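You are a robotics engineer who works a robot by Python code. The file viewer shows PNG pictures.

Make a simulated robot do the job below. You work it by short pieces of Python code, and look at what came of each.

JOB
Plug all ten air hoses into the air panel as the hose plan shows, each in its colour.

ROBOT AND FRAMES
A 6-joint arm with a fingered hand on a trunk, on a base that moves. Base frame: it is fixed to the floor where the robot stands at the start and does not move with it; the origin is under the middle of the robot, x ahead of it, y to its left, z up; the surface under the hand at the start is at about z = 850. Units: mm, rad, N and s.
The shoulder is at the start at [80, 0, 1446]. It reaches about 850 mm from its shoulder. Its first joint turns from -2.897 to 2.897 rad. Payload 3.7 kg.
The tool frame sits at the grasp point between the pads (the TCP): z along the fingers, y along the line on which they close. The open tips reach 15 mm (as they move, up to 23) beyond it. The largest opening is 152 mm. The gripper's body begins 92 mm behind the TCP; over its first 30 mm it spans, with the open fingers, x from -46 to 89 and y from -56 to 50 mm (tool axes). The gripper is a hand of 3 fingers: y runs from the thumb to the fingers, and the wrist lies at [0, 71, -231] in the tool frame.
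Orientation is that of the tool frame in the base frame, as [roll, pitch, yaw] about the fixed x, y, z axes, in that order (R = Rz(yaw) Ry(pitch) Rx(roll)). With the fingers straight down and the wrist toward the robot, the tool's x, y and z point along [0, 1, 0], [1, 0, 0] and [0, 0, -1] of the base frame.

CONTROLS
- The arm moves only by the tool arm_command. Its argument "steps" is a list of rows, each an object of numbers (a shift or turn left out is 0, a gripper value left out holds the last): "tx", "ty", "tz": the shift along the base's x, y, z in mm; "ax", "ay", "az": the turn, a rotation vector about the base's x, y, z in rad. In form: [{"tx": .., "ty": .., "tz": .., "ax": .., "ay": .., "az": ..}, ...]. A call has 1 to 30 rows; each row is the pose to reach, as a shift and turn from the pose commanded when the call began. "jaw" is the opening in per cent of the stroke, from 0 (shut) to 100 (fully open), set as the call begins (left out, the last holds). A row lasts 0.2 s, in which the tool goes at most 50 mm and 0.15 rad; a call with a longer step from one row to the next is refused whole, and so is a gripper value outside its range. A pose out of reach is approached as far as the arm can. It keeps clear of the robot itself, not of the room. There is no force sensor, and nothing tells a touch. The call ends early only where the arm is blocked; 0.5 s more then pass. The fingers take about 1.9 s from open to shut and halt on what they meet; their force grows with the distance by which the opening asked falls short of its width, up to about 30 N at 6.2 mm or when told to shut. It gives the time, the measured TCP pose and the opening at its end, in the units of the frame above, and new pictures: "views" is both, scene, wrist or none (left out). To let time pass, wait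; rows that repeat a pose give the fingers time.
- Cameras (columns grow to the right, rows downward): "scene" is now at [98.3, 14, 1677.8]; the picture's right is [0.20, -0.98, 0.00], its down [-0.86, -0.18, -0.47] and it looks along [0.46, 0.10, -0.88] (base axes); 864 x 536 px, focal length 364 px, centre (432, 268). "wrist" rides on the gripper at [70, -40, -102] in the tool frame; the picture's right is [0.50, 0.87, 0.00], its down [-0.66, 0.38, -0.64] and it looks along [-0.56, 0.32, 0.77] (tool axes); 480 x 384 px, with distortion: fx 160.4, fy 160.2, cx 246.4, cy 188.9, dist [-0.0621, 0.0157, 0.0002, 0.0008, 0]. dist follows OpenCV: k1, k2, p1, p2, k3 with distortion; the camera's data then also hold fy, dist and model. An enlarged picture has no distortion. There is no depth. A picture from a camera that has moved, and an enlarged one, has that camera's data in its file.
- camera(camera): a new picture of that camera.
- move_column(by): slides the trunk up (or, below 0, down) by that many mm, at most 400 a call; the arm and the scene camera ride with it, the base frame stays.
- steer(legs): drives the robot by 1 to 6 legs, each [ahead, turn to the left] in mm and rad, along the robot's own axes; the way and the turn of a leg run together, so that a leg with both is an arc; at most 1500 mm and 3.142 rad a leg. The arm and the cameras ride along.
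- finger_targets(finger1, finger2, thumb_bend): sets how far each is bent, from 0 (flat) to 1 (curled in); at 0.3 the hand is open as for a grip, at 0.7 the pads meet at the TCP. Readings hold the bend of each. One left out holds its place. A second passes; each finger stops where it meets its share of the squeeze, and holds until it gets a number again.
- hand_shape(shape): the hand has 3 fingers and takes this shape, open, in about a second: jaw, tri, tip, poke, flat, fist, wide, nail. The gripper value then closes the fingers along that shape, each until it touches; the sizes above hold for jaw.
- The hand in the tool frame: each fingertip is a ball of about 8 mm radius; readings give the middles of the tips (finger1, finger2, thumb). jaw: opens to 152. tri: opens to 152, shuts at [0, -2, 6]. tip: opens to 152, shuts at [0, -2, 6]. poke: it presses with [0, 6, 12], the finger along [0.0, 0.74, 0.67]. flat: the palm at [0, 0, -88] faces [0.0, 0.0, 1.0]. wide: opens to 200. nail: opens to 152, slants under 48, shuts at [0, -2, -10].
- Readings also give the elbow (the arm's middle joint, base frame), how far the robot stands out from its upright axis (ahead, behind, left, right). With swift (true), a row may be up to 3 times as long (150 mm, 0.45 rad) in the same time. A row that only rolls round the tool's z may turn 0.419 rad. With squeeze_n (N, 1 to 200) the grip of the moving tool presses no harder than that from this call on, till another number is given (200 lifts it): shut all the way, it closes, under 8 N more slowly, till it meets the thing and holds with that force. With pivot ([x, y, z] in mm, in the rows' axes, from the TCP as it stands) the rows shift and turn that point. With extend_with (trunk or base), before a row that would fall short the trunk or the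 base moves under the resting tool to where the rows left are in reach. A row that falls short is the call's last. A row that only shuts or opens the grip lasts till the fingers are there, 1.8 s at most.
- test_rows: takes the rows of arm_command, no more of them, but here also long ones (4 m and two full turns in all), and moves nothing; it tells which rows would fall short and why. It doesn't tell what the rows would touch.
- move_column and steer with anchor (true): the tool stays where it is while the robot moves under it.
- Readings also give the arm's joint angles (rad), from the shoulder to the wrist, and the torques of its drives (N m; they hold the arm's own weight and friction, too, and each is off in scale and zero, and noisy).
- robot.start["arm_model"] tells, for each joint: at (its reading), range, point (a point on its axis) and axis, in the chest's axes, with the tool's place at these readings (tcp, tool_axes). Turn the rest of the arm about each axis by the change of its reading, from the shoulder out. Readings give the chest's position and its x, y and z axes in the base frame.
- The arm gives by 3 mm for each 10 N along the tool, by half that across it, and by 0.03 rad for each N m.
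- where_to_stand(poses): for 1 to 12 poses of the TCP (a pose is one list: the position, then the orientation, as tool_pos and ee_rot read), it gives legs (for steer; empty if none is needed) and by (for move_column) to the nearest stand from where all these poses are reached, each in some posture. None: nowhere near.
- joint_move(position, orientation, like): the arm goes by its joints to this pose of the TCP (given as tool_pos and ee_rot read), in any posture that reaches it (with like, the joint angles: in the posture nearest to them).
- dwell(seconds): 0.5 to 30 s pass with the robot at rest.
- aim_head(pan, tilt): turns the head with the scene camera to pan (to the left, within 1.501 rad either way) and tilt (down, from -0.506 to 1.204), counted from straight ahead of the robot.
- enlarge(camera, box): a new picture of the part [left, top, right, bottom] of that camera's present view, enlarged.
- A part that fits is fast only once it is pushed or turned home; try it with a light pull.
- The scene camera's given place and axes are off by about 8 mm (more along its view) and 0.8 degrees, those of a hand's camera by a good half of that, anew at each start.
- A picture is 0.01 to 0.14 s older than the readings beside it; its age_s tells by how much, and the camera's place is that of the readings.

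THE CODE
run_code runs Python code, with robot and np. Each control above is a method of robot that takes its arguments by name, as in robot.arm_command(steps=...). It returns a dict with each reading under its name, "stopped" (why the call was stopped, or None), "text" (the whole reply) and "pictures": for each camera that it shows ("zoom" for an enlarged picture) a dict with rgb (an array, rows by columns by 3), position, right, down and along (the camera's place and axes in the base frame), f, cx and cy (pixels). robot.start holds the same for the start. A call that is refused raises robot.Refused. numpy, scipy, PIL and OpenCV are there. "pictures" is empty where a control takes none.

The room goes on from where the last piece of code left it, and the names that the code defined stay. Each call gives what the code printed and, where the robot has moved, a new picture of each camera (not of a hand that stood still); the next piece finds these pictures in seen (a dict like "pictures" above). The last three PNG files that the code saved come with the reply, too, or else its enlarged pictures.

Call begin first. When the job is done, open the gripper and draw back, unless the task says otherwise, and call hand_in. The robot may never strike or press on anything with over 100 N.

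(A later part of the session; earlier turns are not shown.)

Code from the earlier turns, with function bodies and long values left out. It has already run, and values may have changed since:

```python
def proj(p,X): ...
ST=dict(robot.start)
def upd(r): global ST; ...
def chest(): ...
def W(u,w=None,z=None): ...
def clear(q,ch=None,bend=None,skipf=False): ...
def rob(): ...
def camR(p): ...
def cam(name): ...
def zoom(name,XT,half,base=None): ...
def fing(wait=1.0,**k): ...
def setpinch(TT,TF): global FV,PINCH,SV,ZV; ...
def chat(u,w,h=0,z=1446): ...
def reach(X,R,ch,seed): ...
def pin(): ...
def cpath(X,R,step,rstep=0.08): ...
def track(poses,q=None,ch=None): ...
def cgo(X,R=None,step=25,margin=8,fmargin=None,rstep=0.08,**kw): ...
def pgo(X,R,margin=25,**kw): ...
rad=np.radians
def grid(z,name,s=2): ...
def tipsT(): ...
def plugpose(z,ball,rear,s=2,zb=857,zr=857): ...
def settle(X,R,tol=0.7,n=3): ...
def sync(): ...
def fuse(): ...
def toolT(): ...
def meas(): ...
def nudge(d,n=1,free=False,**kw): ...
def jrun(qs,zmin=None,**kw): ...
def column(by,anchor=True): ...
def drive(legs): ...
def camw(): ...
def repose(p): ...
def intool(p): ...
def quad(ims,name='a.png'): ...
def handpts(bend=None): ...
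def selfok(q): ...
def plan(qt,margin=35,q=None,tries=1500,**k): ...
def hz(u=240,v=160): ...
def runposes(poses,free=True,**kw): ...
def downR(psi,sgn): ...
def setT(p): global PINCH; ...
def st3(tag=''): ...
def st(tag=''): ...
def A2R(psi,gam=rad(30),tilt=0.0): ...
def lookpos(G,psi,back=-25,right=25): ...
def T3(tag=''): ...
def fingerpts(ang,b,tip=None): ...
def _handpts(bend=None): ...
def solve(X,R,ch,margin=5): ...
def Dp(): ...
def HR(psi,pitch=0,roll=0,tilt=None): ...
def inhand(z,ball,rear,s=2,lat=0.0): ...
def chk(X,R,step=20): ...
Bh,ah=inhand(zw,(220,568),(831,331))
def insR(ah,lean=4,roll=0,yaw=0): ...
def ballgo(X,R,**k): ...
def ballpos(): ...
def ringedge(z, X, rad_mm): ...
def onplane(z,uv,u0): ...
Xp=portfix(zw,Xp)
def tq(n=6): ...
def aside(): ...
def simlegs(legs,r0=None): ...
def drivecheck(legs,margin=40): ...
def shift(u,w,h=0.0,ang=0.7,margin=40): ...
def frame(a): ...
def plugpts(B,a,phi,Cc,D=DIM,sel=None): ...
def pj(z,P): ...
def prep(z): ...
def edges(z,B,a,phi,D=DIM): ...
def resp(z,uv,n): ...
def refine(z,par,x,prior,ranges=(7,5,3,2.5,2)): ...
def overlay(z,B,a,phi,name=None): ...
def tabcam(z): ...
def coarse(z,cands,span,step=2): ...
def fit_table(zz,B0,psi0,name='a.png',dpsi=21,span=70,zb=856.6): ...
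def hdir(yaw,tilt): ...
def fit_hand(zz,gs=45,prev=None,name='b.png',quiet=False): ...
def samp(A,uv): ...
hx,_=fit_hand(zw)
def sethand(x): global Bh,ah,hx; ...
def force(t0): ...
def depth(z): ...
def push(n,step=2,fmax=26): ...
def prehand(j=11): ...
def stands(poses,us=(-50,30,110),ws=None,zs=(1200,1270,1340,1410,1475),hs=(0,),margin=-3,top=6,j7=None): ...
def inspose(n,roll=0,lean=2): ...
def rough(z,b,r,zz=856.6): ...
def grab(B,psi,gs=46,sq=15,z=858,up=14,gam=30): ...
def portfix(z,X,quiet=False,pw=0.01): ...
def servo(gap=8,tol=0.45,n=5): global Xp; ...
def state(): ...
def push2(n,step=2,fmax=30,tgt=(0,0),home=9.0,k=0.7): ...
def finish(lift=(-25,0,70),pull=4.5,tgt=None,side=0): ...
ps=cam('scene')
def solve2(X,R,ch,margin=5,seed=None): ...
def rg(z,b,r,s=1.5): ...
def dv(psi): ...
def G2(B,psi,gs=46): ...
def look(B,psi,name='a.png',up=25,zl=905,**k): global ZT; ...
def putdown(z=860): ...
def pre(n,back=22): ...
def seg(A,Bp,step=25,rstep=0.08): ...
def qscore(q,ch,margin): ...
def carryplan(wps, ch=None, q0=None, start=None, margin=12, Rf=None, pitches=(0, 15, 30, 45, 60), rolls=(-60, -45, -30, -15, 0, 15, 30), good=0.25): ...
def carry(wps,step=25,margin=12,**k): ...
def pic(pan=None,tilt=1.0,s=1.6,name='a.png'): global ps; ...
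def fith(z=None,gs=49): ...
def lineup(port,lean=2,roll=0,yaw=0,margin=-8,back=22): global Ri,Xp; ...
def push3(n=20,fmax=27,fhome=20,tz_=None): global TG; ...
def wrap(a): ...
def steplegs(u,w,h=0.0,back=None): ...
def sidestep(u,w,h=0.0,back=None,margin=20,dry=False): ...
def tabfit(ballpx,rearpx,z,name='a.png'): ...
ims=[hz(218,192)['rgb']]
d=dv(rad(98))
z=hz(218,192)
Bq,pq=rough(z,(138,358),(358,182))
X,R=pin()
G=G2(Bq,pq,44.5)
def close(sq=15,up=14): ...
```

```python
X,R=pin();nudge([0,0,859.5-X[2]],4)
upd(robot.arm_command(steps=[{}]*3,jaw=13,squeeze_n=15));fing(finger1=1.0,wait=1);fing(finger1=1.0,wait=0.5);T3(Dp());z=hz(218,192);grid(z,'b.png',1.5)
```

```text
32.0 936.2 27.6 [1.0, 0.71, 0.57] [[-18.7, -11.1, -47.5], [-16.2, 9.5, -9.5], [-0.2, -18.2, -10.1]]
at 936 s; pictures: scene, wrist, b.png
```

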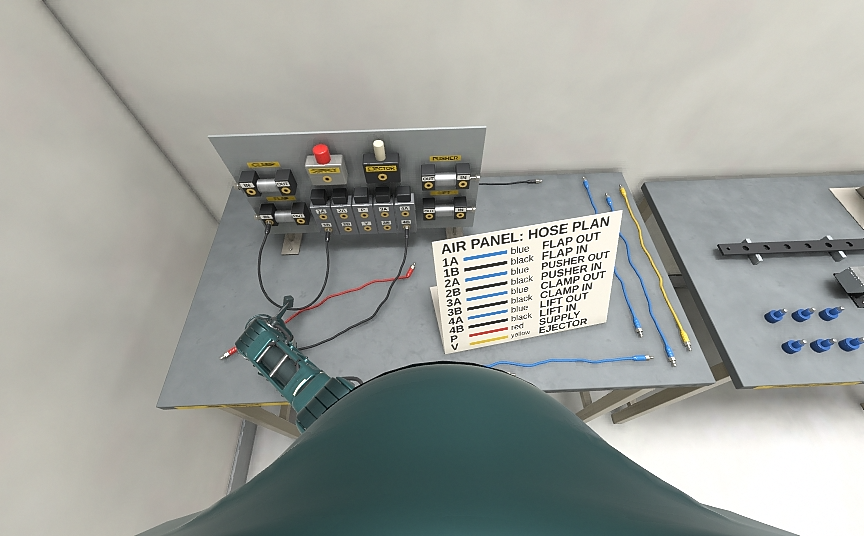

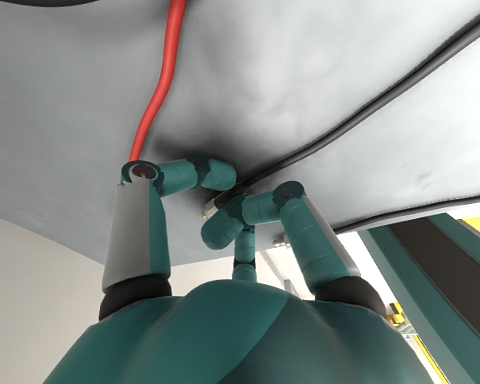

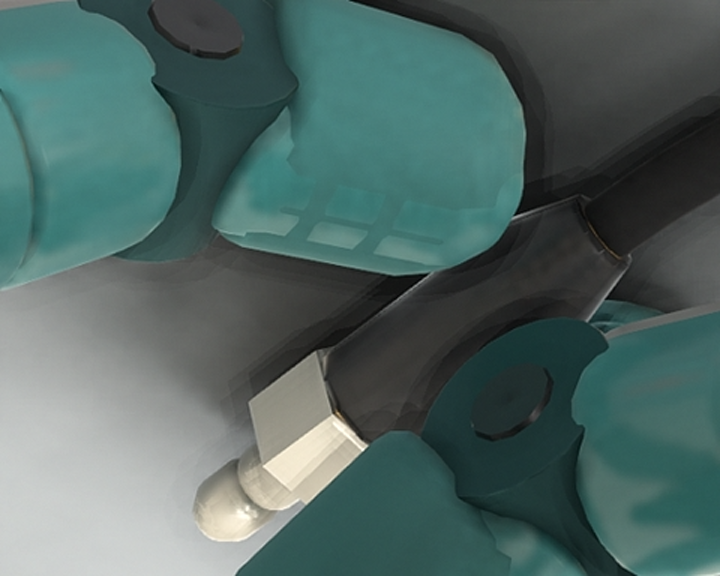

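```python
X,R=pin();nudge(-5.2*dv(rad(106))+[0,0,857.3-X[2]],2);z=hz(218,192);grid(z,'b.png',1.5)
```

```text
at 937 s; pictures: scene, wrist, b.png
```

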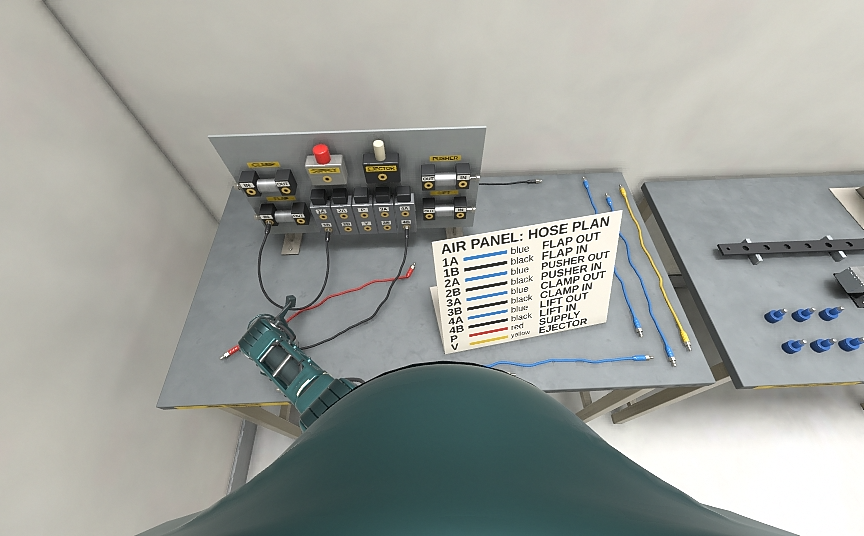

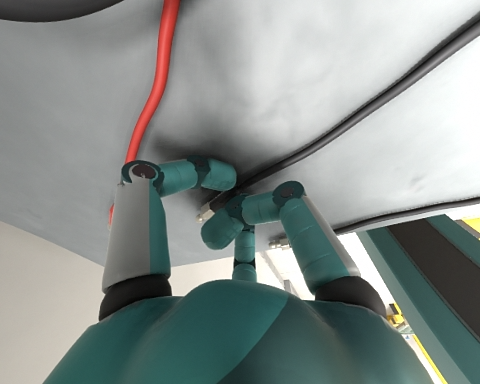

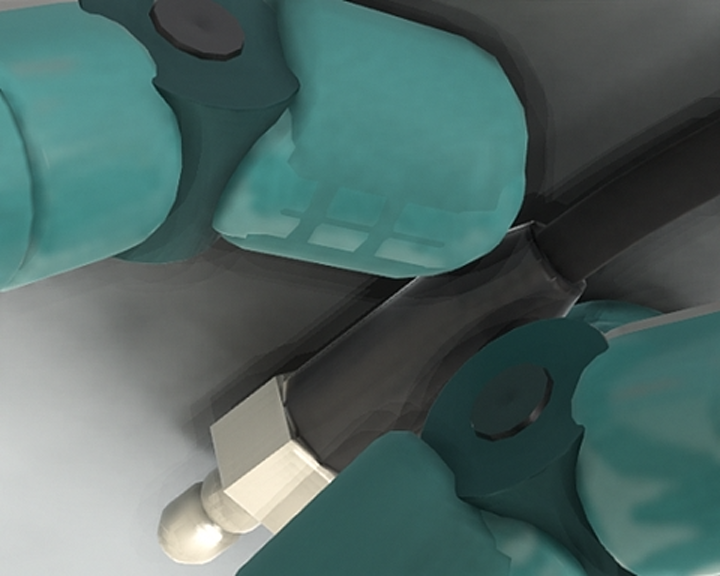

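```python
close();x,s=fit_hand(hz(218,192),gs=49)
```

```text
23.9 937.7 3.9 [0.82, 0.72, 0.6] [[-4.2, -2.2, -17.8], [-13.5, 6.9, -9.4], [-0.1, -12.9, -9.1]]
21.0 941.4 26.2 [1.0, 0.74, 0.92] [[-18.4, -10.7, -46.8], [-11.2, 6.5, -10.7], [0.2, -11.1, -9.7]]
hand fit [-47.2 -26.8  -8.2] yaw 29.5 tilt -2.6 gs 48.2 off [ 0.2 -0.8  4.3] score 48
at 941 s; pictures: scene, wrist, a.png, b.png
```

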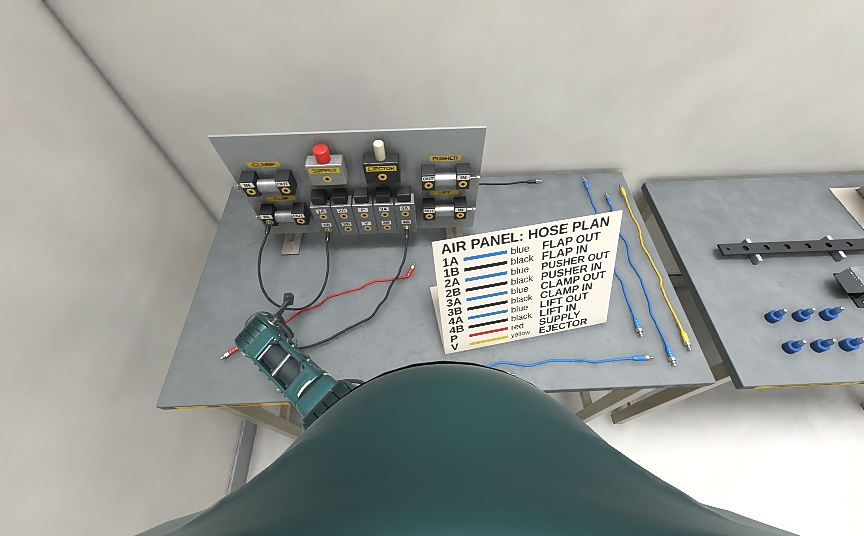

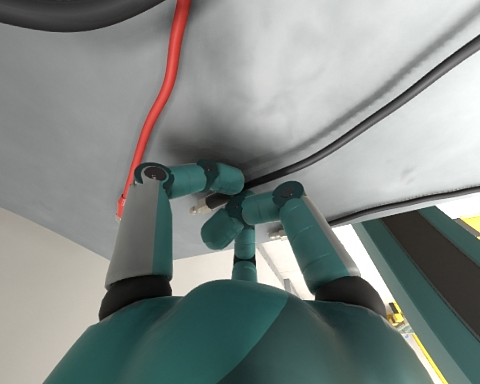

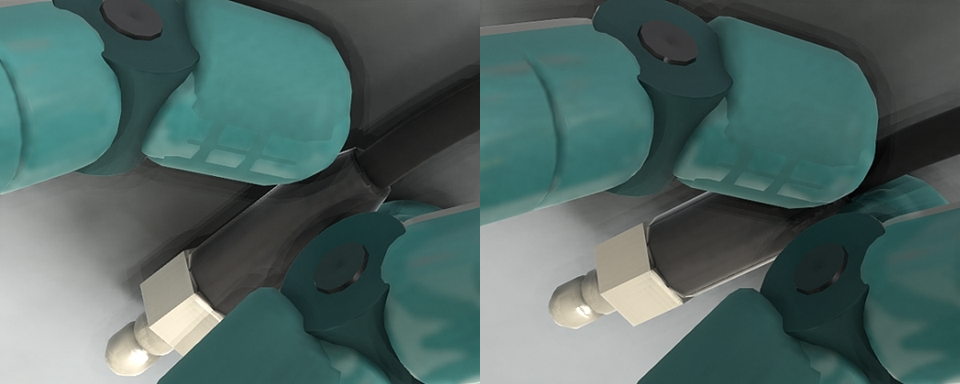

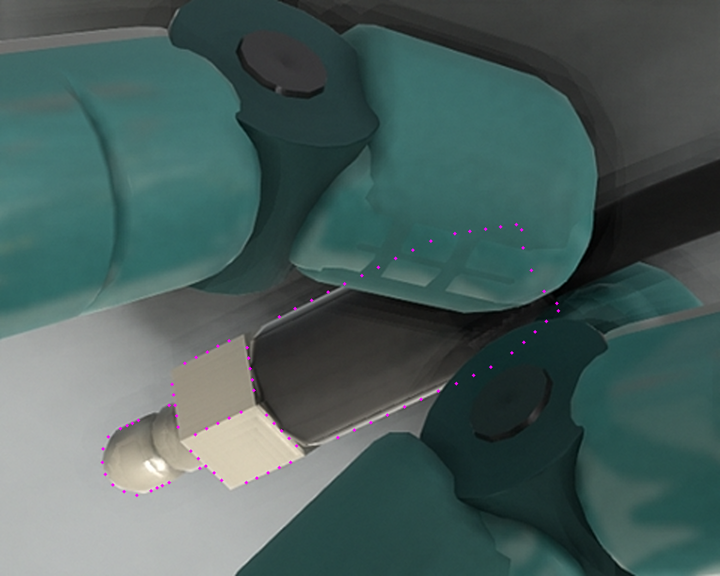

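```python
sethand(x)
carry([([320,390,930],85,0,0),([400,250,1010],30,0,0)]);sidestep(-15,rob()[1])
carry([([480,190,1030],5,0,0),([530,130,1030],0,2,0)]);T3(Dp())
```

```text
[([320.0, 390.0, 930.0], 85, np.int64(0), np.int64(0), 0.32), ([400.0, 250.0, 1010.0], 30, np.int64(0), np.int64(0), 0.44)] [-0.6   0.37  0.    1.57 -0.61 -1.57 -2.16]
rob [-15.54  58.02   0.  ] hand [ 396.  248. 1011.] None
Traceback (most recent call last):
  File "code164", line 3, in <module>
    carry([([480,190,1030],5,0,0),([530,130,1030],0,2,0)]);T3(Dp())
    ~~~~~^^^^^^^^^^^^^^^^^^^^^^^^^^^^^^^^^^^^^^^^^^^^^^^^^
  File "code133", line 28, in carry
    pl=carryplan(wps,margin=margin,**k);A=pin();poses=[]
  File "code133", line 24, in carryplan
    assert new,('no way to',X,ps)
           ^^^
AssertionError: ('no way to', array([ 530.,  130., 1030.]), 0)
at 948 s; pictures: scene, wrist
```

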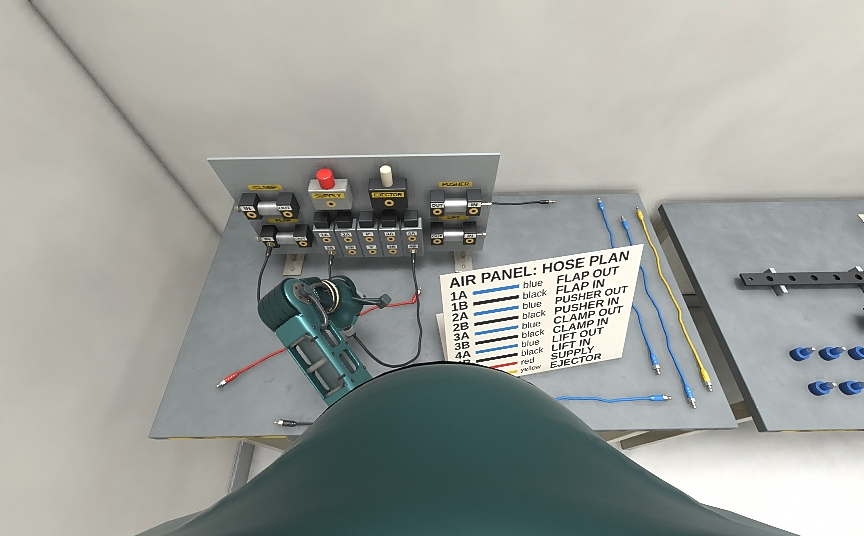

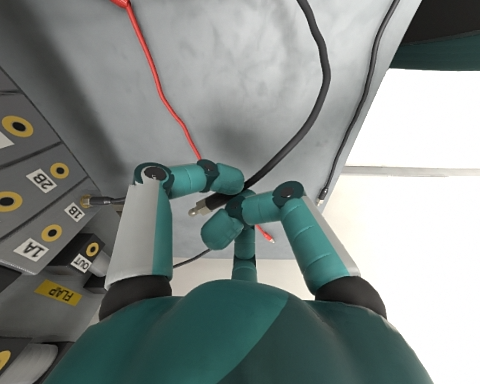

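```python
ch=chest()
for z in (998,1030,1070):
  for w_ in (130,50,-29):
    o=[]
    for u in (520,535,550,560):
        b=solve(np.array([u,w_,z*1.]),HR(0,2,0),ch,-100);o.append(b and clear(b[1],ch,skipf=True))
    print(z,w_,o)
```

```text
998 130 [(-3.9, 'sign', 44), (8.7, 'sign', 44), (22.0, 'sign', 44), (21.5, 'parts', 37)]
998 50 [(-14.0, 'sign', 44), (-1.1, 'sign', 44), (11.8, 'sign', 44), (20.7, 'sign', 44)]
998 -29 [(-23.7, 'sign', 44), (-10.7, 'sign', 44), (2.2, 'sign', 44), (10.8, 'sign', 44)]
1030 130 [(-1.2, 'sign', 44), (9.0, 'sign', 44), (22.1, 'sign', 44), (21.5, 'parts', 37)]
1030 50 [(-6.8, 'sign', 44), (0.6, 'sign', 44), (12.0, 'sign', 44), (20.9, 'sign', 44)]
1030 -29 [(-10.5, 'sign', 39), (-5.1, 'sign', 44), (3.1, 'sign', 44), (11.0, 'sign', 44)]
1070 130 [(34.7, 'sign', 44), (40.7, 'sign', 44), (31.5, 'parts', 37), (21.5, 'parts', 37)]
1070 50 [(29.7, 'sign', 39), (35.8, 'sign', 44), (31.5, 'parts', 37), (21.5, 'parts', 37)]
1070 -29 [(25.3, 'sign', 39), (31.5, 'sign', 39), (31.5, 'parts', 37), (21.5, 'parts', 37)]
at 948 s; pictures: none, as the robot has not moved
```

```python
for roll in (0,10,20,30):
  for z in (998,1030,1070):
    o=[]
    for u in (535,548,560,578):
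        b=solve(np.array([u,-29,z*1.]),HR(0,2,roll),ch,-100);o.append(b and (round(b[0],2),clear(b[1],ch,skipf=True)))
    print(roll,z,o)
```

```text
0 998 [(0.58, (-10.7, 'sign', 44)), (0.6, (0.4, 'sign', 44)), (0.62, (10.8, 'sign', 44)), (0.65, (3.5, 'parts', 37))]
0 1030 [(0.48, (-5.1, 'sign', 44)), (0.5, (1.7, 'sign', 44)), (0.52, (11.0, 'sign', 44)), (0.56, (3.5, 'parts', 37))]
0 1070 [(0.37, (31.5, 'sign', 39)), (0.39, (33.5, 'parts', 37)), (0.41, (21.5, 'parts', 37)), (0.45, (3.5, 'parts', 37))]
10 998 [(0.56, (-5.2, 'sign', 44)), (0.58, (6.0, 'sign', 44)), (0.61, (16.3, 'sign', 44)), (0.64, (3.4, 'parts', 37))]
10 1030 [(0.46, (-18.5, 'sign', 44)), (0.48, (-7.1, 'sign', 44)), (0.5, (4.7, 'sign', 44)), (0.54, (3.4, 'parts', 37))]
10 1070 [(0.34, (18.4, 'sign', 44)), (0.36, (22.7, 'sign', 44)), (0.38, (21.4, 'parts', 37)), (0.42, (3.4, 'parts', 37))]
20 998 [(0.55, (0.2, 'sign', 39)), (0.58, (11.4, 'sign', 39)), (0.6, (21.2, 'parts', 37)), (0.65, (3.2, 'parts', 37))]
20 1030 [(0.44, (-13.8, 'sign', 44)), (0.47, (-2.6, 'sign', 44)), (0.49, (7.7, 'sign', 44)), (0.54, (3.2, 'parts', 37))]
20 1070 [(0.31, (1.6, 'sign', 44)), (0.34, (7.2, 'sign', 44)), (0.37, (14.0, 'sign', 44)), (0.41, (3.2, 'parts', 37))]
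30 998 [(0.55, (-0.0, 'sign', 41)), (0.58, (12.4, 'sign', 41)), (0.61, (21.0, 'parts', 37)), (0.66, (3.1, 'parts', 37))]
30 1030 [(0.44, (-9.9, 'sign', 39)), (0.47, (2.9, 'sign', 39)), (0.5, (14.7, 'sign', 39)), (0.55, (3.1, 'parts', 37))]
30 1070 [(0.31, (-16.1, 'sign', 44)), (0.34, (-7.9, 'sign', 44)), (0.37, (3.2, 'sign', 44)), (0.41, (3.1, 'parts', 37))]
at 948 s; pictures: none, as the robot has not moved
```

```python
carry([([480,190,1040],20,0,0),([550,120,1035],18,2,0),([553,40,1025],18,2,0)],margin=8);ims=[cam('wrist')['rgb']]
carry([([554,-40,1002],15,2,10),([554,-29,998],0,2,20)],margin=8,step=15);T3(Dp());ims.append(cam('wrist')['rgb']);quad(ims);fith()
```

```text
[([480.0, 190.0, 1040.0], 20, np.int64(0), np.int64(0), 0.29), ([550.0, 120.0, 1035.0], 18, np.int64(2), np.int64(0), 0.39), ([553.0, 40.0, 1025.0], 18, np.int64(2), np.int64(0), 0.54)] [-0.06  0.4   0.    1.56 -0.47 -1.42 -2.4 ]
[([554.0, -40.0, 1002.0], 15, np.int64(2), np.int64(10), 0.47), ([554.0, -29.0, 998.0], 0, np.int64(2), np.int64(20), 0.59)] [ 0.24  0.48  0.    1.36 -0.17 -1.42 -2.28]
16.7 953.2 25.2 [1.0, 0.74, 0.93] [[-18.4, -10.7, -46.8], [-8.8, 4.9, -11.4], [0.4, -9.0, -11.5]]
hand fit [-46.3 -30.    1.6] yaw 33.2 tilt 6.1 gs 51.7 off [0.9 0.2 7.6] score 37
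at 953 s; pictures: scene, wrist, a.png, b.png
```

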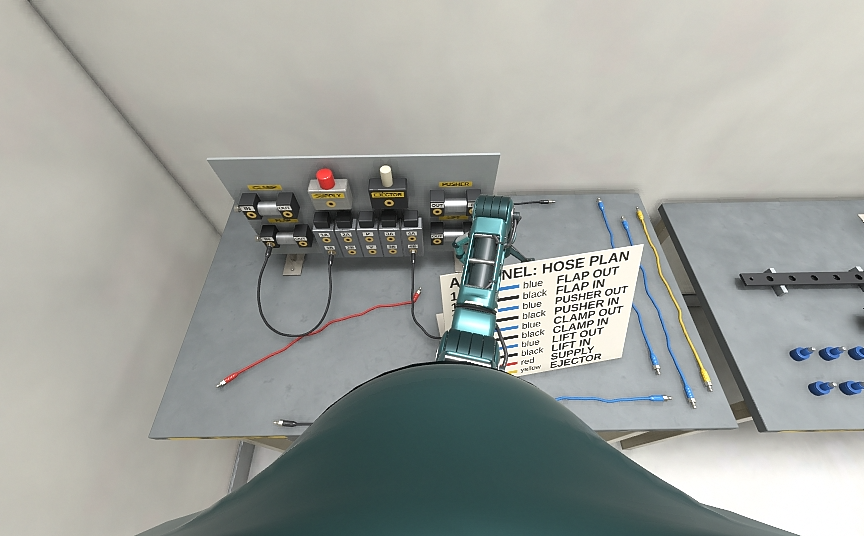

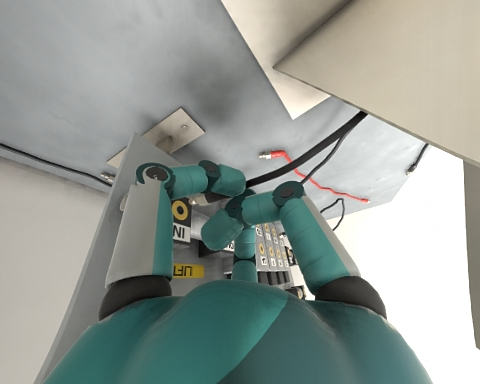

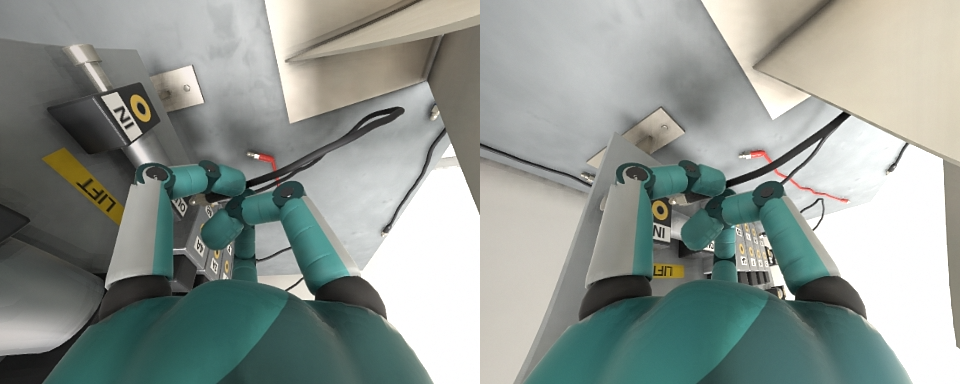

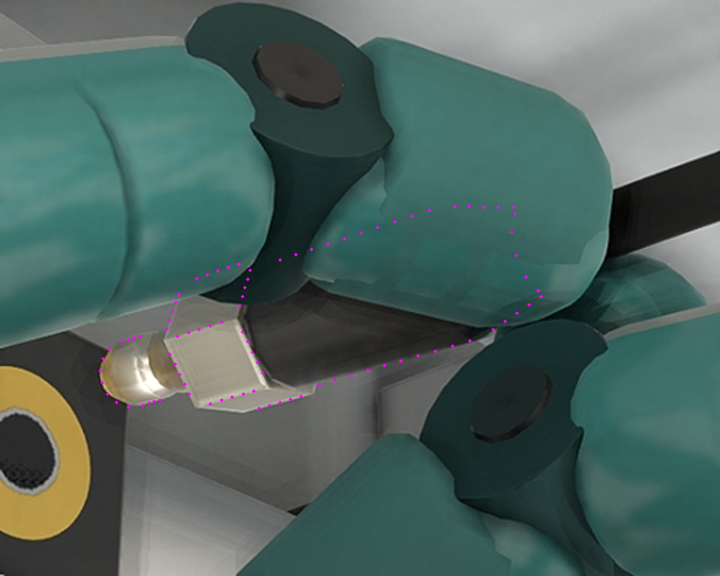

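```python
lineup('LIFT IN',lean=6,roll=20,back=13);T3(Dp());z=hz(205,200);fith(z);quad([z['rgb']])
```

```text
ring [617.1 -29.  993.3] 39
hand fit [-44.3 -30.2   0.5] yaw 32.9 tilt 7.4 gs 50.1 off [ 1.6 -1.1  5.6] score 41
ring [618.5 -28.5 993.3] 41
16.7 956.1 25.2 [1.0, 0.74, 0.93] [[-18.4, -10.7, -46.8], [-8.8, 4.9, -11.4], [0.4, -9.0, -11.5]]
hand fit [-45.  -30.1   1.5] yaw 33.1 tilt 7.7 gs 50.8 off [ 1.3 -0.5  6.1] score 41
at 956 s; pictures: scene, wrist, b.png, a.png
```

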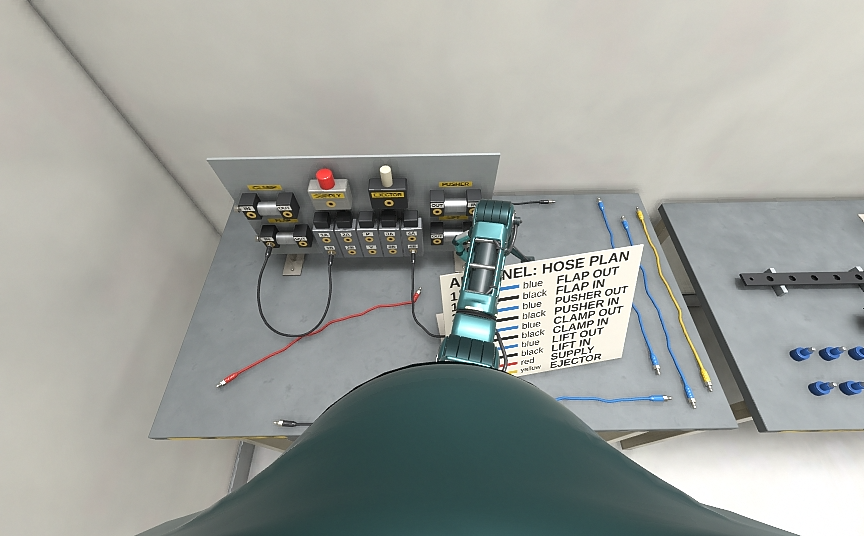

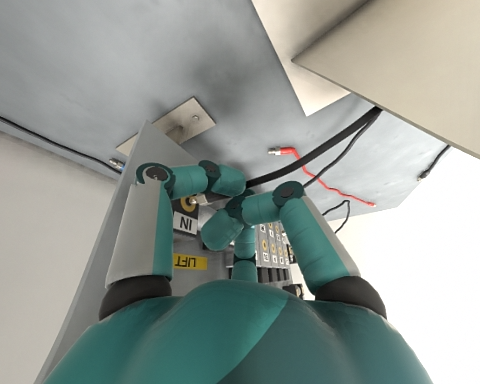

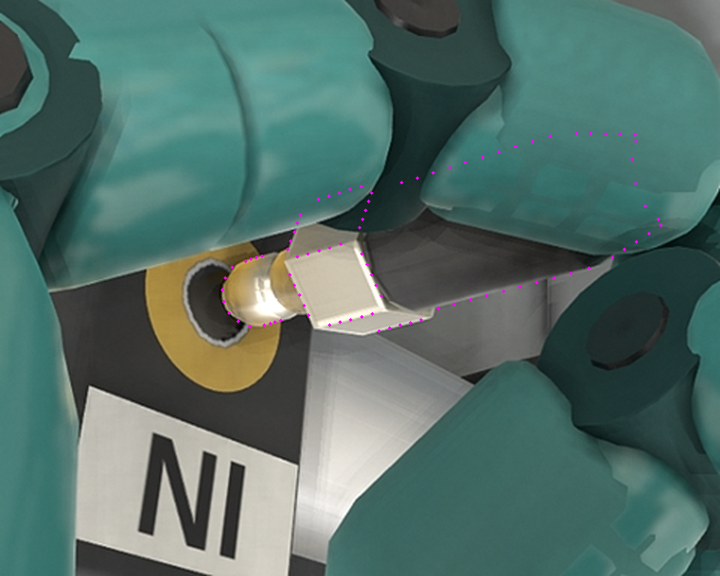

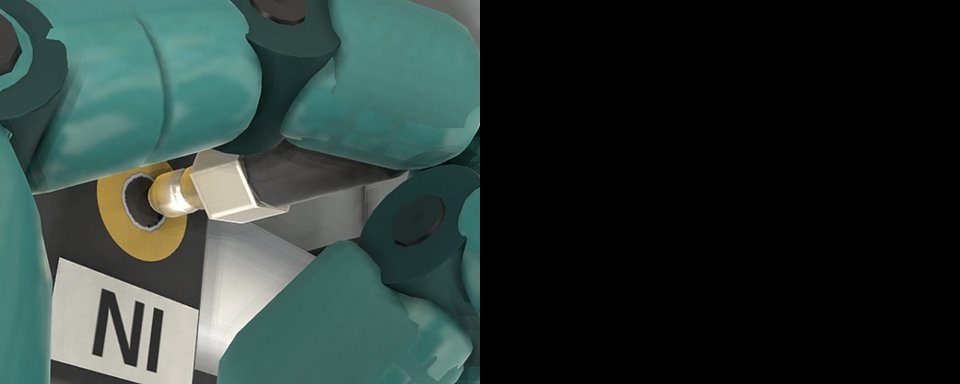

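```python
tq0=tq(2);print(servo(gap=7));ok=push3(8)
```

```text
servo err [-1.9 -0.7  0.5]
servo err [ 0.2 -0.7  0.7]
servo err [ 0.3  0.1 -0.4]
True
1:[-5.2, -1.6, -0.3]/37 F10 D16.7
3:[-5.0, -1.7, -0.8]/37 F13 D17.5
NOT home [ 0.3 -1.9]
at 961 s; pictures: scene, wrist, a.png
```

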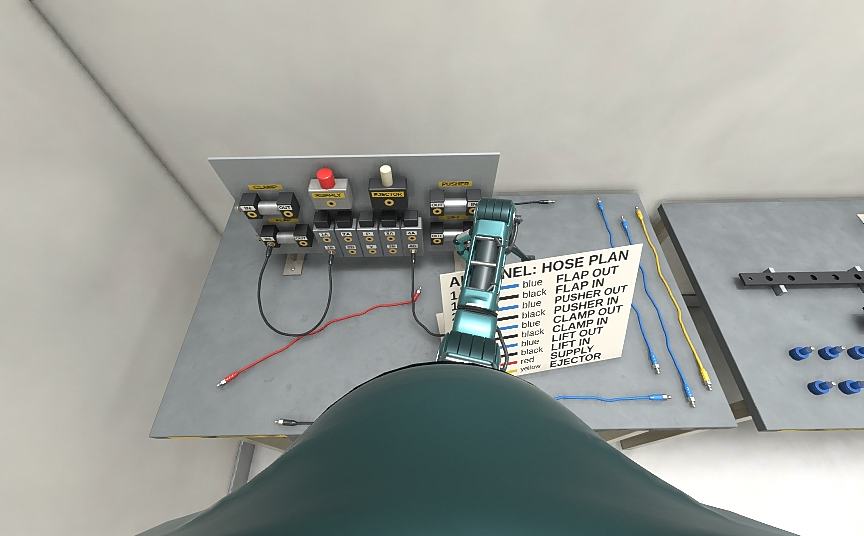

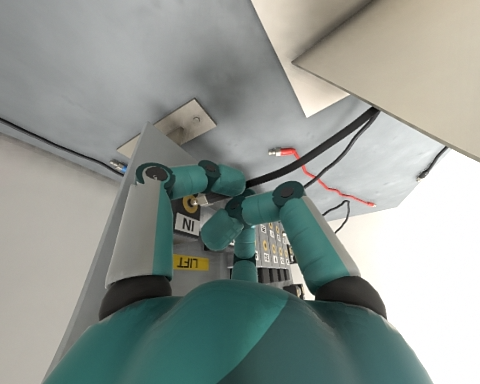

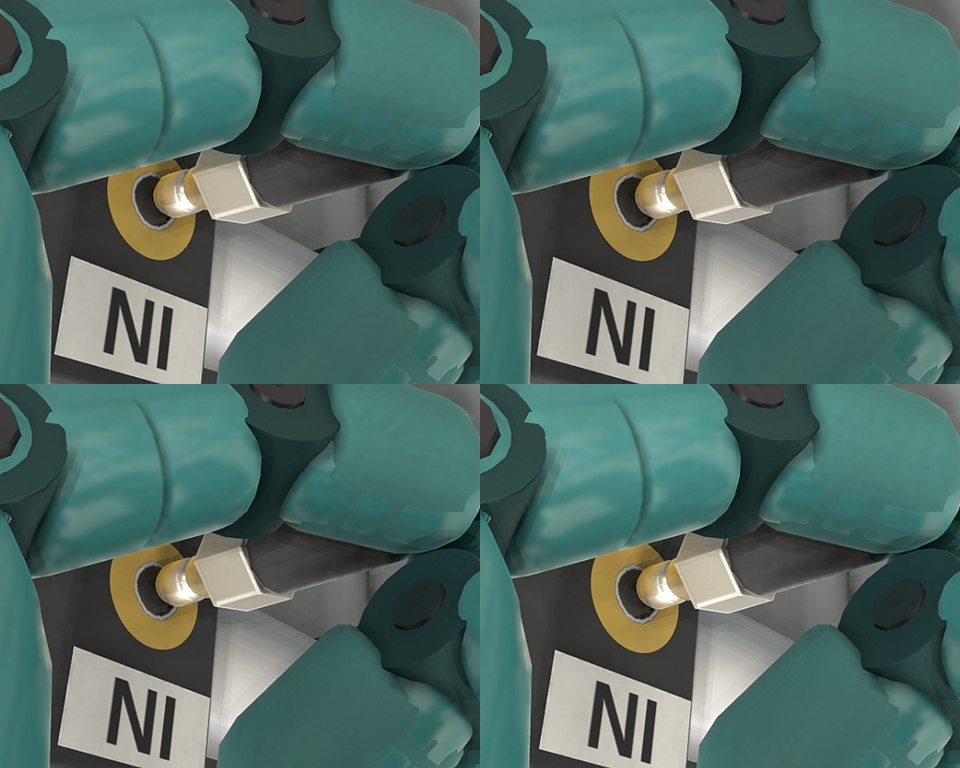

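```python
z=hz(205,200);r=depth(z);Xr=ballpos()-r[0]
bp=np.array([178.,195.]);Pb=onplane(z,bp[None],Xr[0]-3.4)[0];print('ball at contact - ring',(Pb-Xr).round(1),'nominal',r, 'proj nominal',proj(z,W(ballpos())))
nudge([-10,0,0],5);z=hz(205,200);print(depth(z),force(tq0).round(0));x,s=fit_hand(z,prev=hx);grid(z,'a.png',2)
```

```text
ball at contact - ring [-3.4  0.6 -1.9] nominal (array([-5. , -1.8, -0.7]), 37) proj nominal [174.207 194.162]
(array([-6.2, -0.1, -0.2]), 37) [ 1.  0. -1.]
hand fit [-44.9 -29.9   1.8] yaw 32.8 tilt 8.0 gs 50.2 off [ 1.2 -0.3  6.3] score 51
at 962 s; pictures: scene, wrist, b.png, a.png
```

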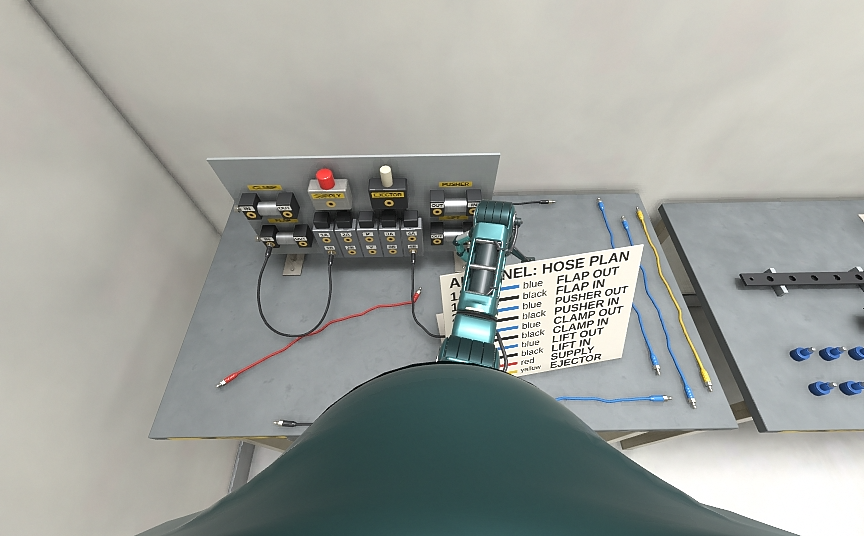

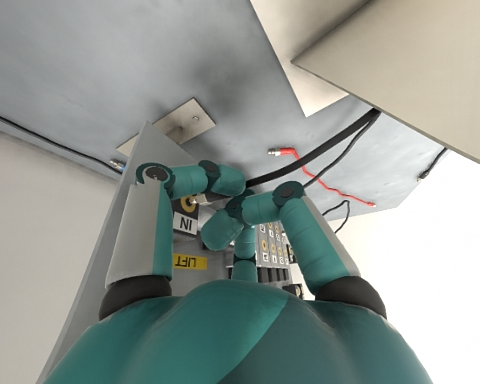

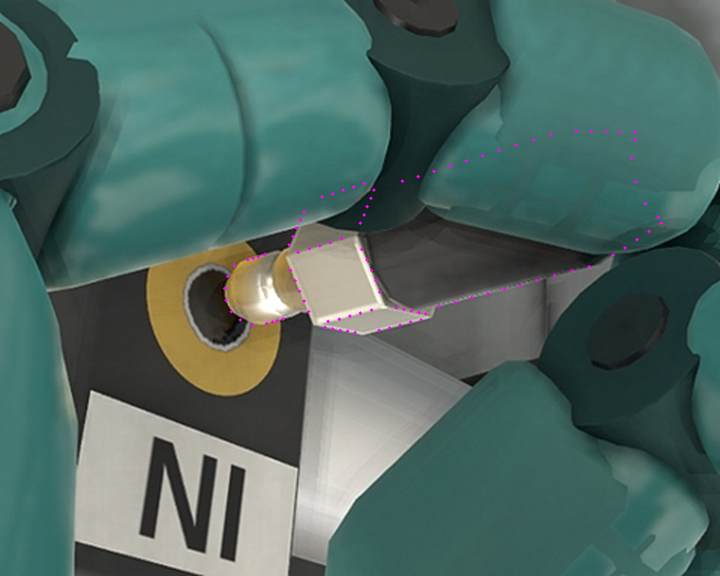

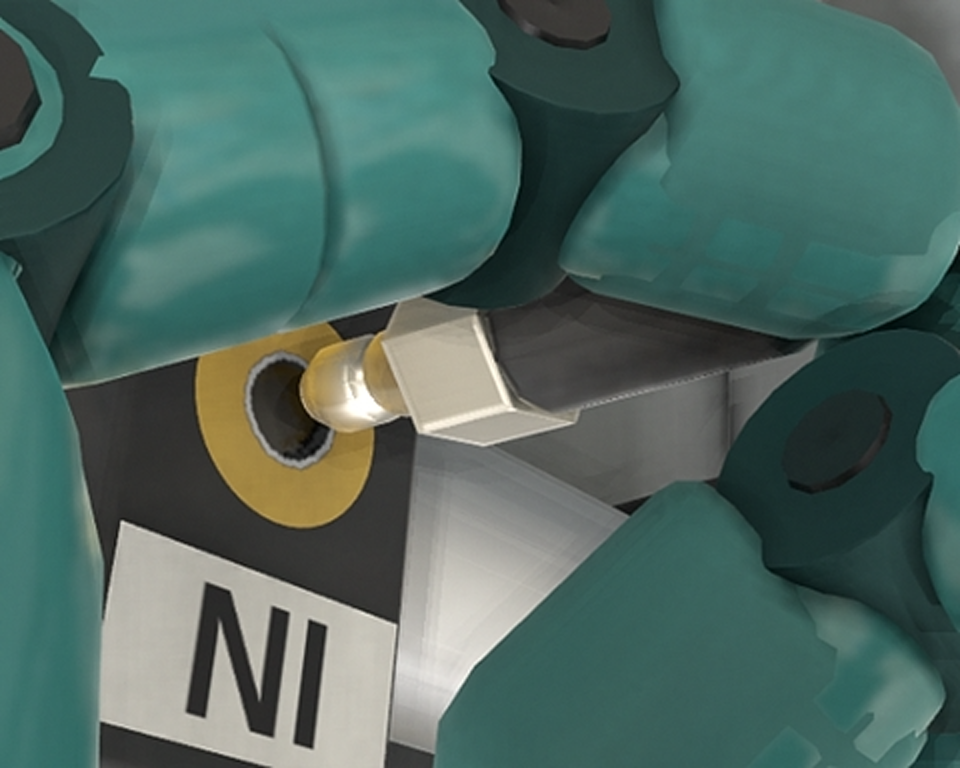

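```python
Bh=Bh+toolT()[1].T@np.array([1.4,2.0,-1.1]);print(servo(gap=6.5));ok=push3(8)
```

```text
servo err [-1.5 -1.7  1.2]
servo err [ 0.2 -0.1  0.5]
servo err [0.7 0.3 0.9]
servo err [ 0.2 -0.8  0.2]
servo err [-0.6 -0.2 -0.6]
True
2:[0.3, 0.2, 1.8]/34 F5 D15.7
4:[1.4, 0.1, 1.0]/34 F8 D17.6
6:[3.9, 0.5, 0.0]/33 F7 D17.2
8:[4.2, 0.4, -1.4]/34 F8 D17.2
10:[4.7, 0.5, -0.8]/35 F10 D17.2
NOT home [ 0.3 -1.9]
at 968 s; pictures: scene, wrist, a.png
```

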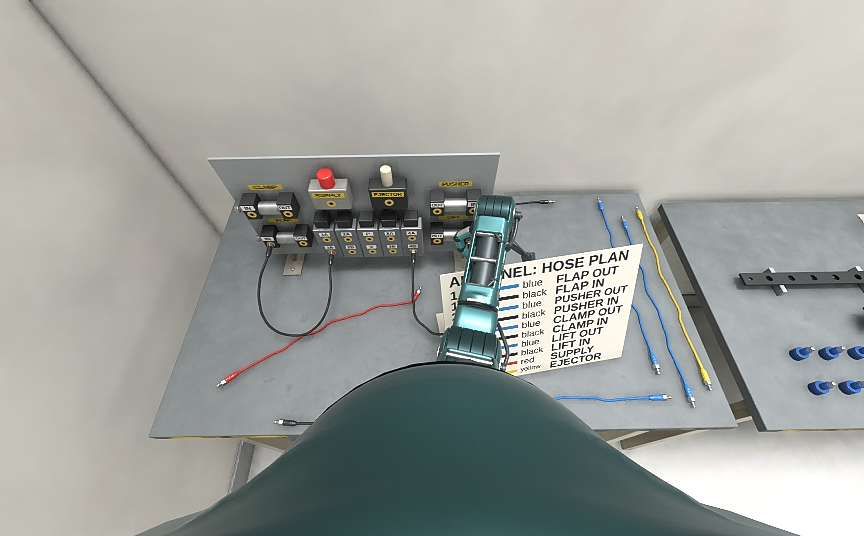

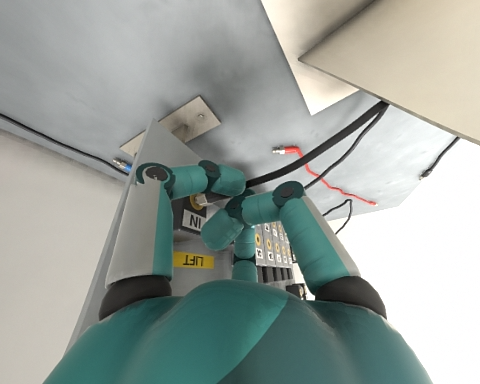

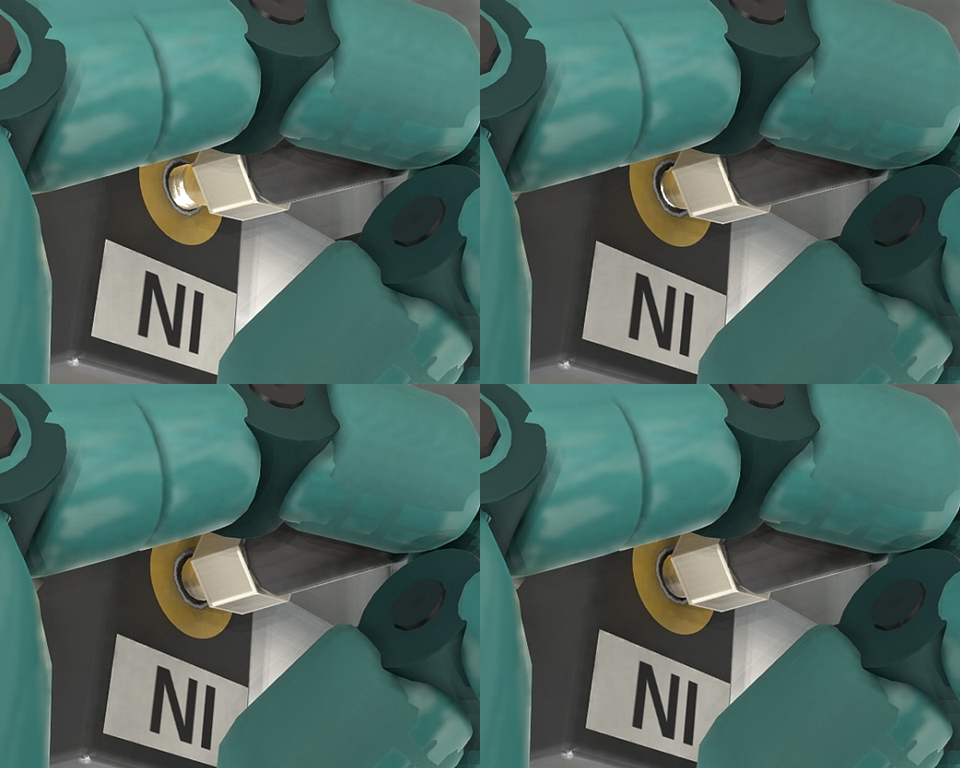

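```python
log0=None
def push3(n=20,fmax=27,fhome=20,tz_=None,cont=False):
    global TG
    a=toolT()[1]@ah;TG=np.array([49*a[1],49*(a[2]-0.009)]) if tz_ is None else np.array(tz_,float);ims=[];r=None;log=[];ok=False
    if cont: r=depth(hz(205,200))
    for i in range(n):
        c=np.zeros(2)
        if r is not None and r[1]>=18 and r[0][0]>0.5: c=np.clip(0.7*((TG if r[0][0]>2.3 else 0*TG)-r[0][1:]),-1.5,1.5)
        nudge([2,c[0],c[1]]);z=hz(205,200);ims.append(z['rgb']);F=force(tq0);r=depth(z);f=np.linalg.norm(F)
        log.append('%.0f:%s/%s F%.0f D%.1f'%((ballpos()-Xp)[0],None if r is None else r[0].tolist(),r and r[1],f,Dp()))
        if r is not None and r[0][0]>9.2 and f>fhome: ok=True;break
        if f>fmax or (r is not None and r[1]>25 and ((r[0][0]<1.2 and f>11) or (r[0][0]<-2.8 and f>6))): break
    print('\n'.join(log[0 if cont or len(log)<7 else 3:]));print('home' if ok else 'NOT home',TG.round(1));quad(ims[-4:]);return ok
ok=push3(9,tz_=(0.3,-1.0),cont=True)
```

```text
12:[5.4, 0.0, -1.6]/34 F11 D17.2
14:[5.7, 0.8, -1.7]/33 F15 D17.0
16:[9.5, 0.7, -1.1]/34 F14 D17.0
18:[10.2, 0.2, -1.6]/33 F15 D17.0
20:[10.3, 0.4, -1.7]/33 F17 D17.0
22:[10.2, 0.2, -1.7]/32 F21 D17.0
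home [ 0.3 -1. ]
at 971 s; pictures: scene, wrist, a.png
```

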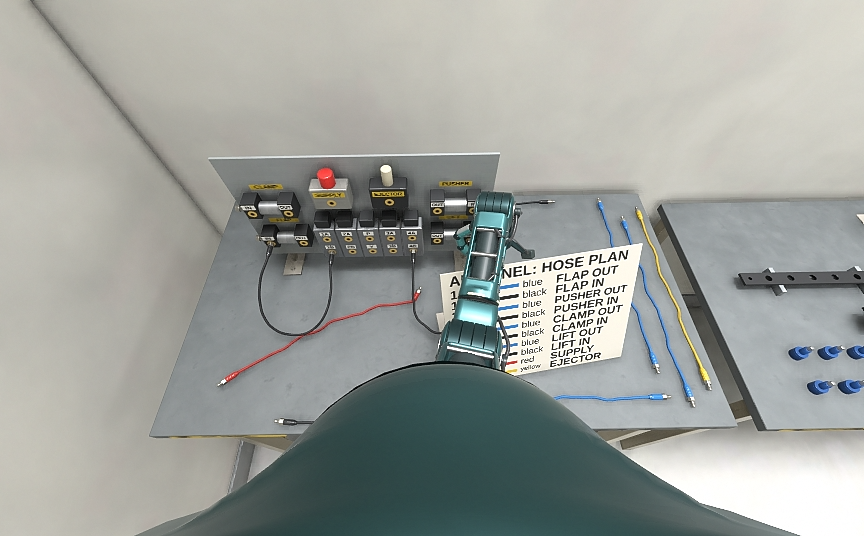

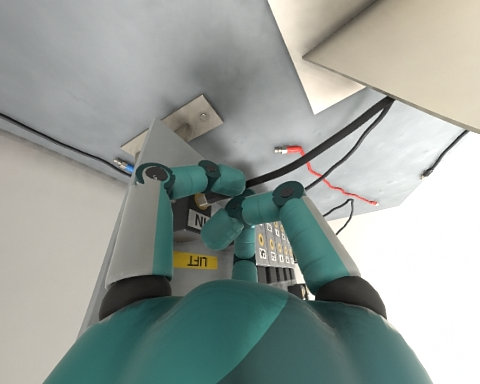

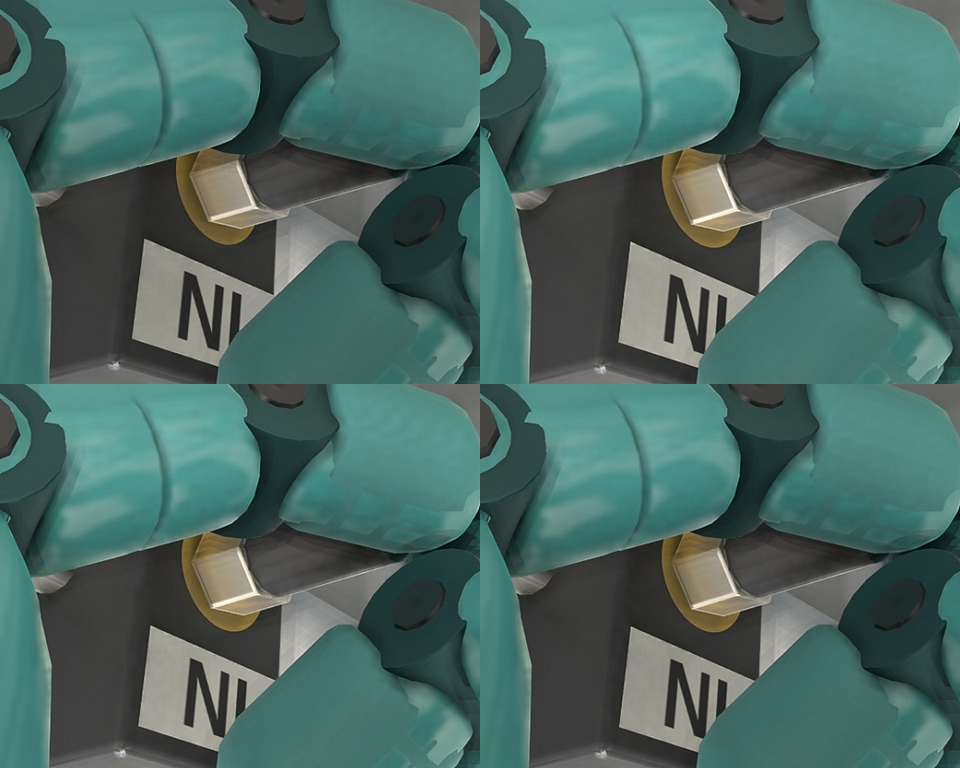

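```python
def finish(pull=5,tgt=None,up=25):
    e=ballpos()-Xp;t=TG if tgt is None else np.array(tgt,float)
    nudge(np.r_[10,t]-e,4);z0=hz(205,200);print('neutral',depth(z0),force(tq0).round(0))
    nudge([-pull,0,0],3);z1=hz(205,200);print('pull',depth(z1),force(tq0).round(0),Dp())
    nudge([pull,0,0],2)
    fing(finger2=0.6,thumb_bend=0.57);z2=hz(205,200)
    nudge([-5,0,0]);nudge(-up*toolT()[1][:,2],3)
    z3=zoom('wrist',Xp-[15,0,0],40);quad([z0['rgb'],z1['rgb'],z2['rgb'],z3['rgb']])
finish()
carry([([558,-30,1040],15,2,8),([550,0,1085],15,2,0),([500,120,1100],15,None,None)],margin=6,step=15);prehand()
```

```text
neutral (array([10.3,  0.5, -1.2]), 33) [2. 2. 2.]
pull (array([ 6. ,  1. , -0.5]), 34) [-1.  1. -0.] 15.2
[([558.0, -30.0, 1040.0], 15, np.int64(2), np.int64(8), 0.47), ([550.0, 0.0, 1085.0], 15, np.int64(2), np.int64(0), 0.42), ([500.0, 120.0, 1100.0], 15, 15, 0, 0.37)] [-0.28  0.25  0.    2.05 -0.6  -1.64 -2.24]
28.9 985.9 27.1 [1.0, 0.72, 0.57] [[-18.7, -11.1, -47.3], [-14.9, 8.3, -9.8], [0.4, -16.2, -9.8]]
at 986 s; pictures: scene, wrist, a.png
```

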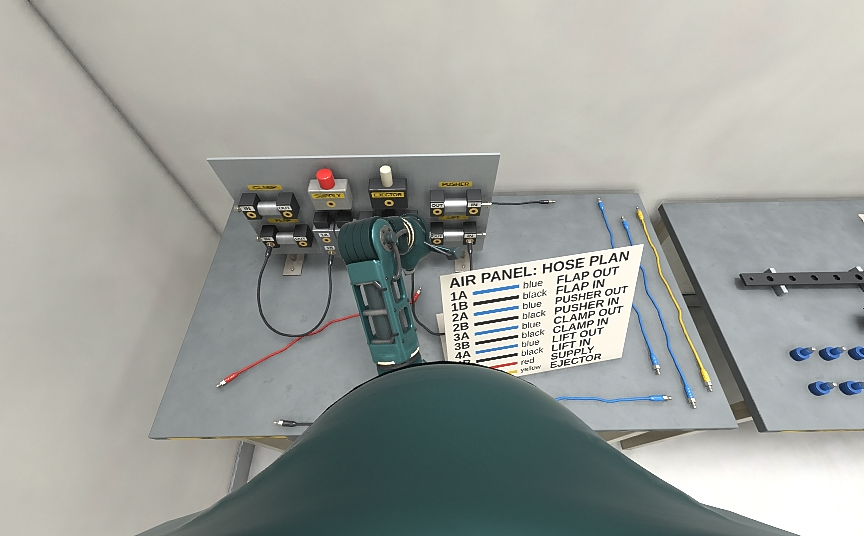

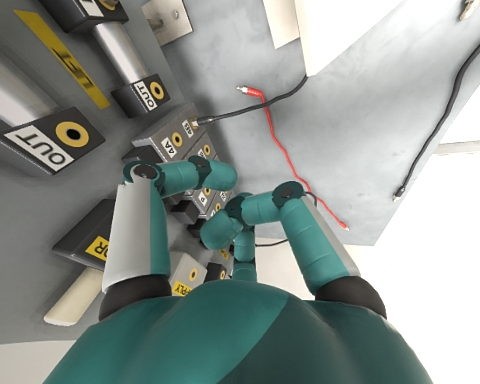

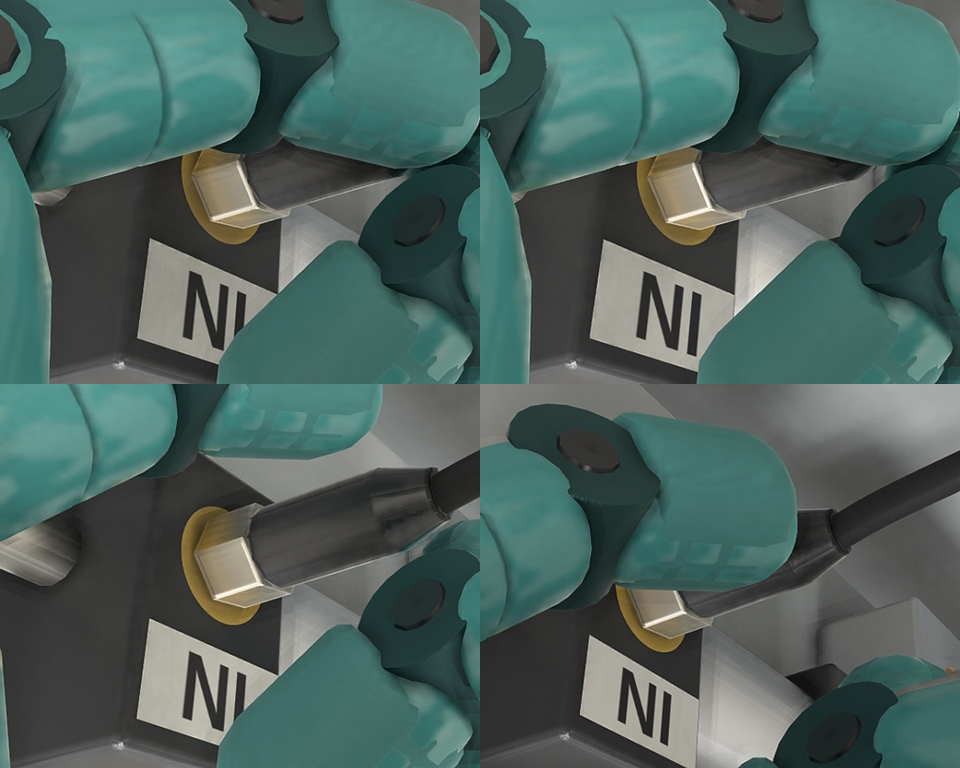

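```python
carry([([420,300,1060],20,None,None)]);pic(-0.6,1.0,name=None)
zs=zoom('scene',[400,-400,856],130,ps);grid(zs,'a.png',1.5)
zs2=zoom('scene',[800,-400,856],100,ps);grid(zs2,'b.png',1.5)
```

```text
[([420.0, 300.0, 1060.0], 20, 15, 0, 0.25)] [-0.83  0.25  0.    1.88 -0.83 -1.75 -1.86]
resync [ 5.3 -0.8  1.8]
at 990 s; pictures: scene, wrist, a.png, b.png
```

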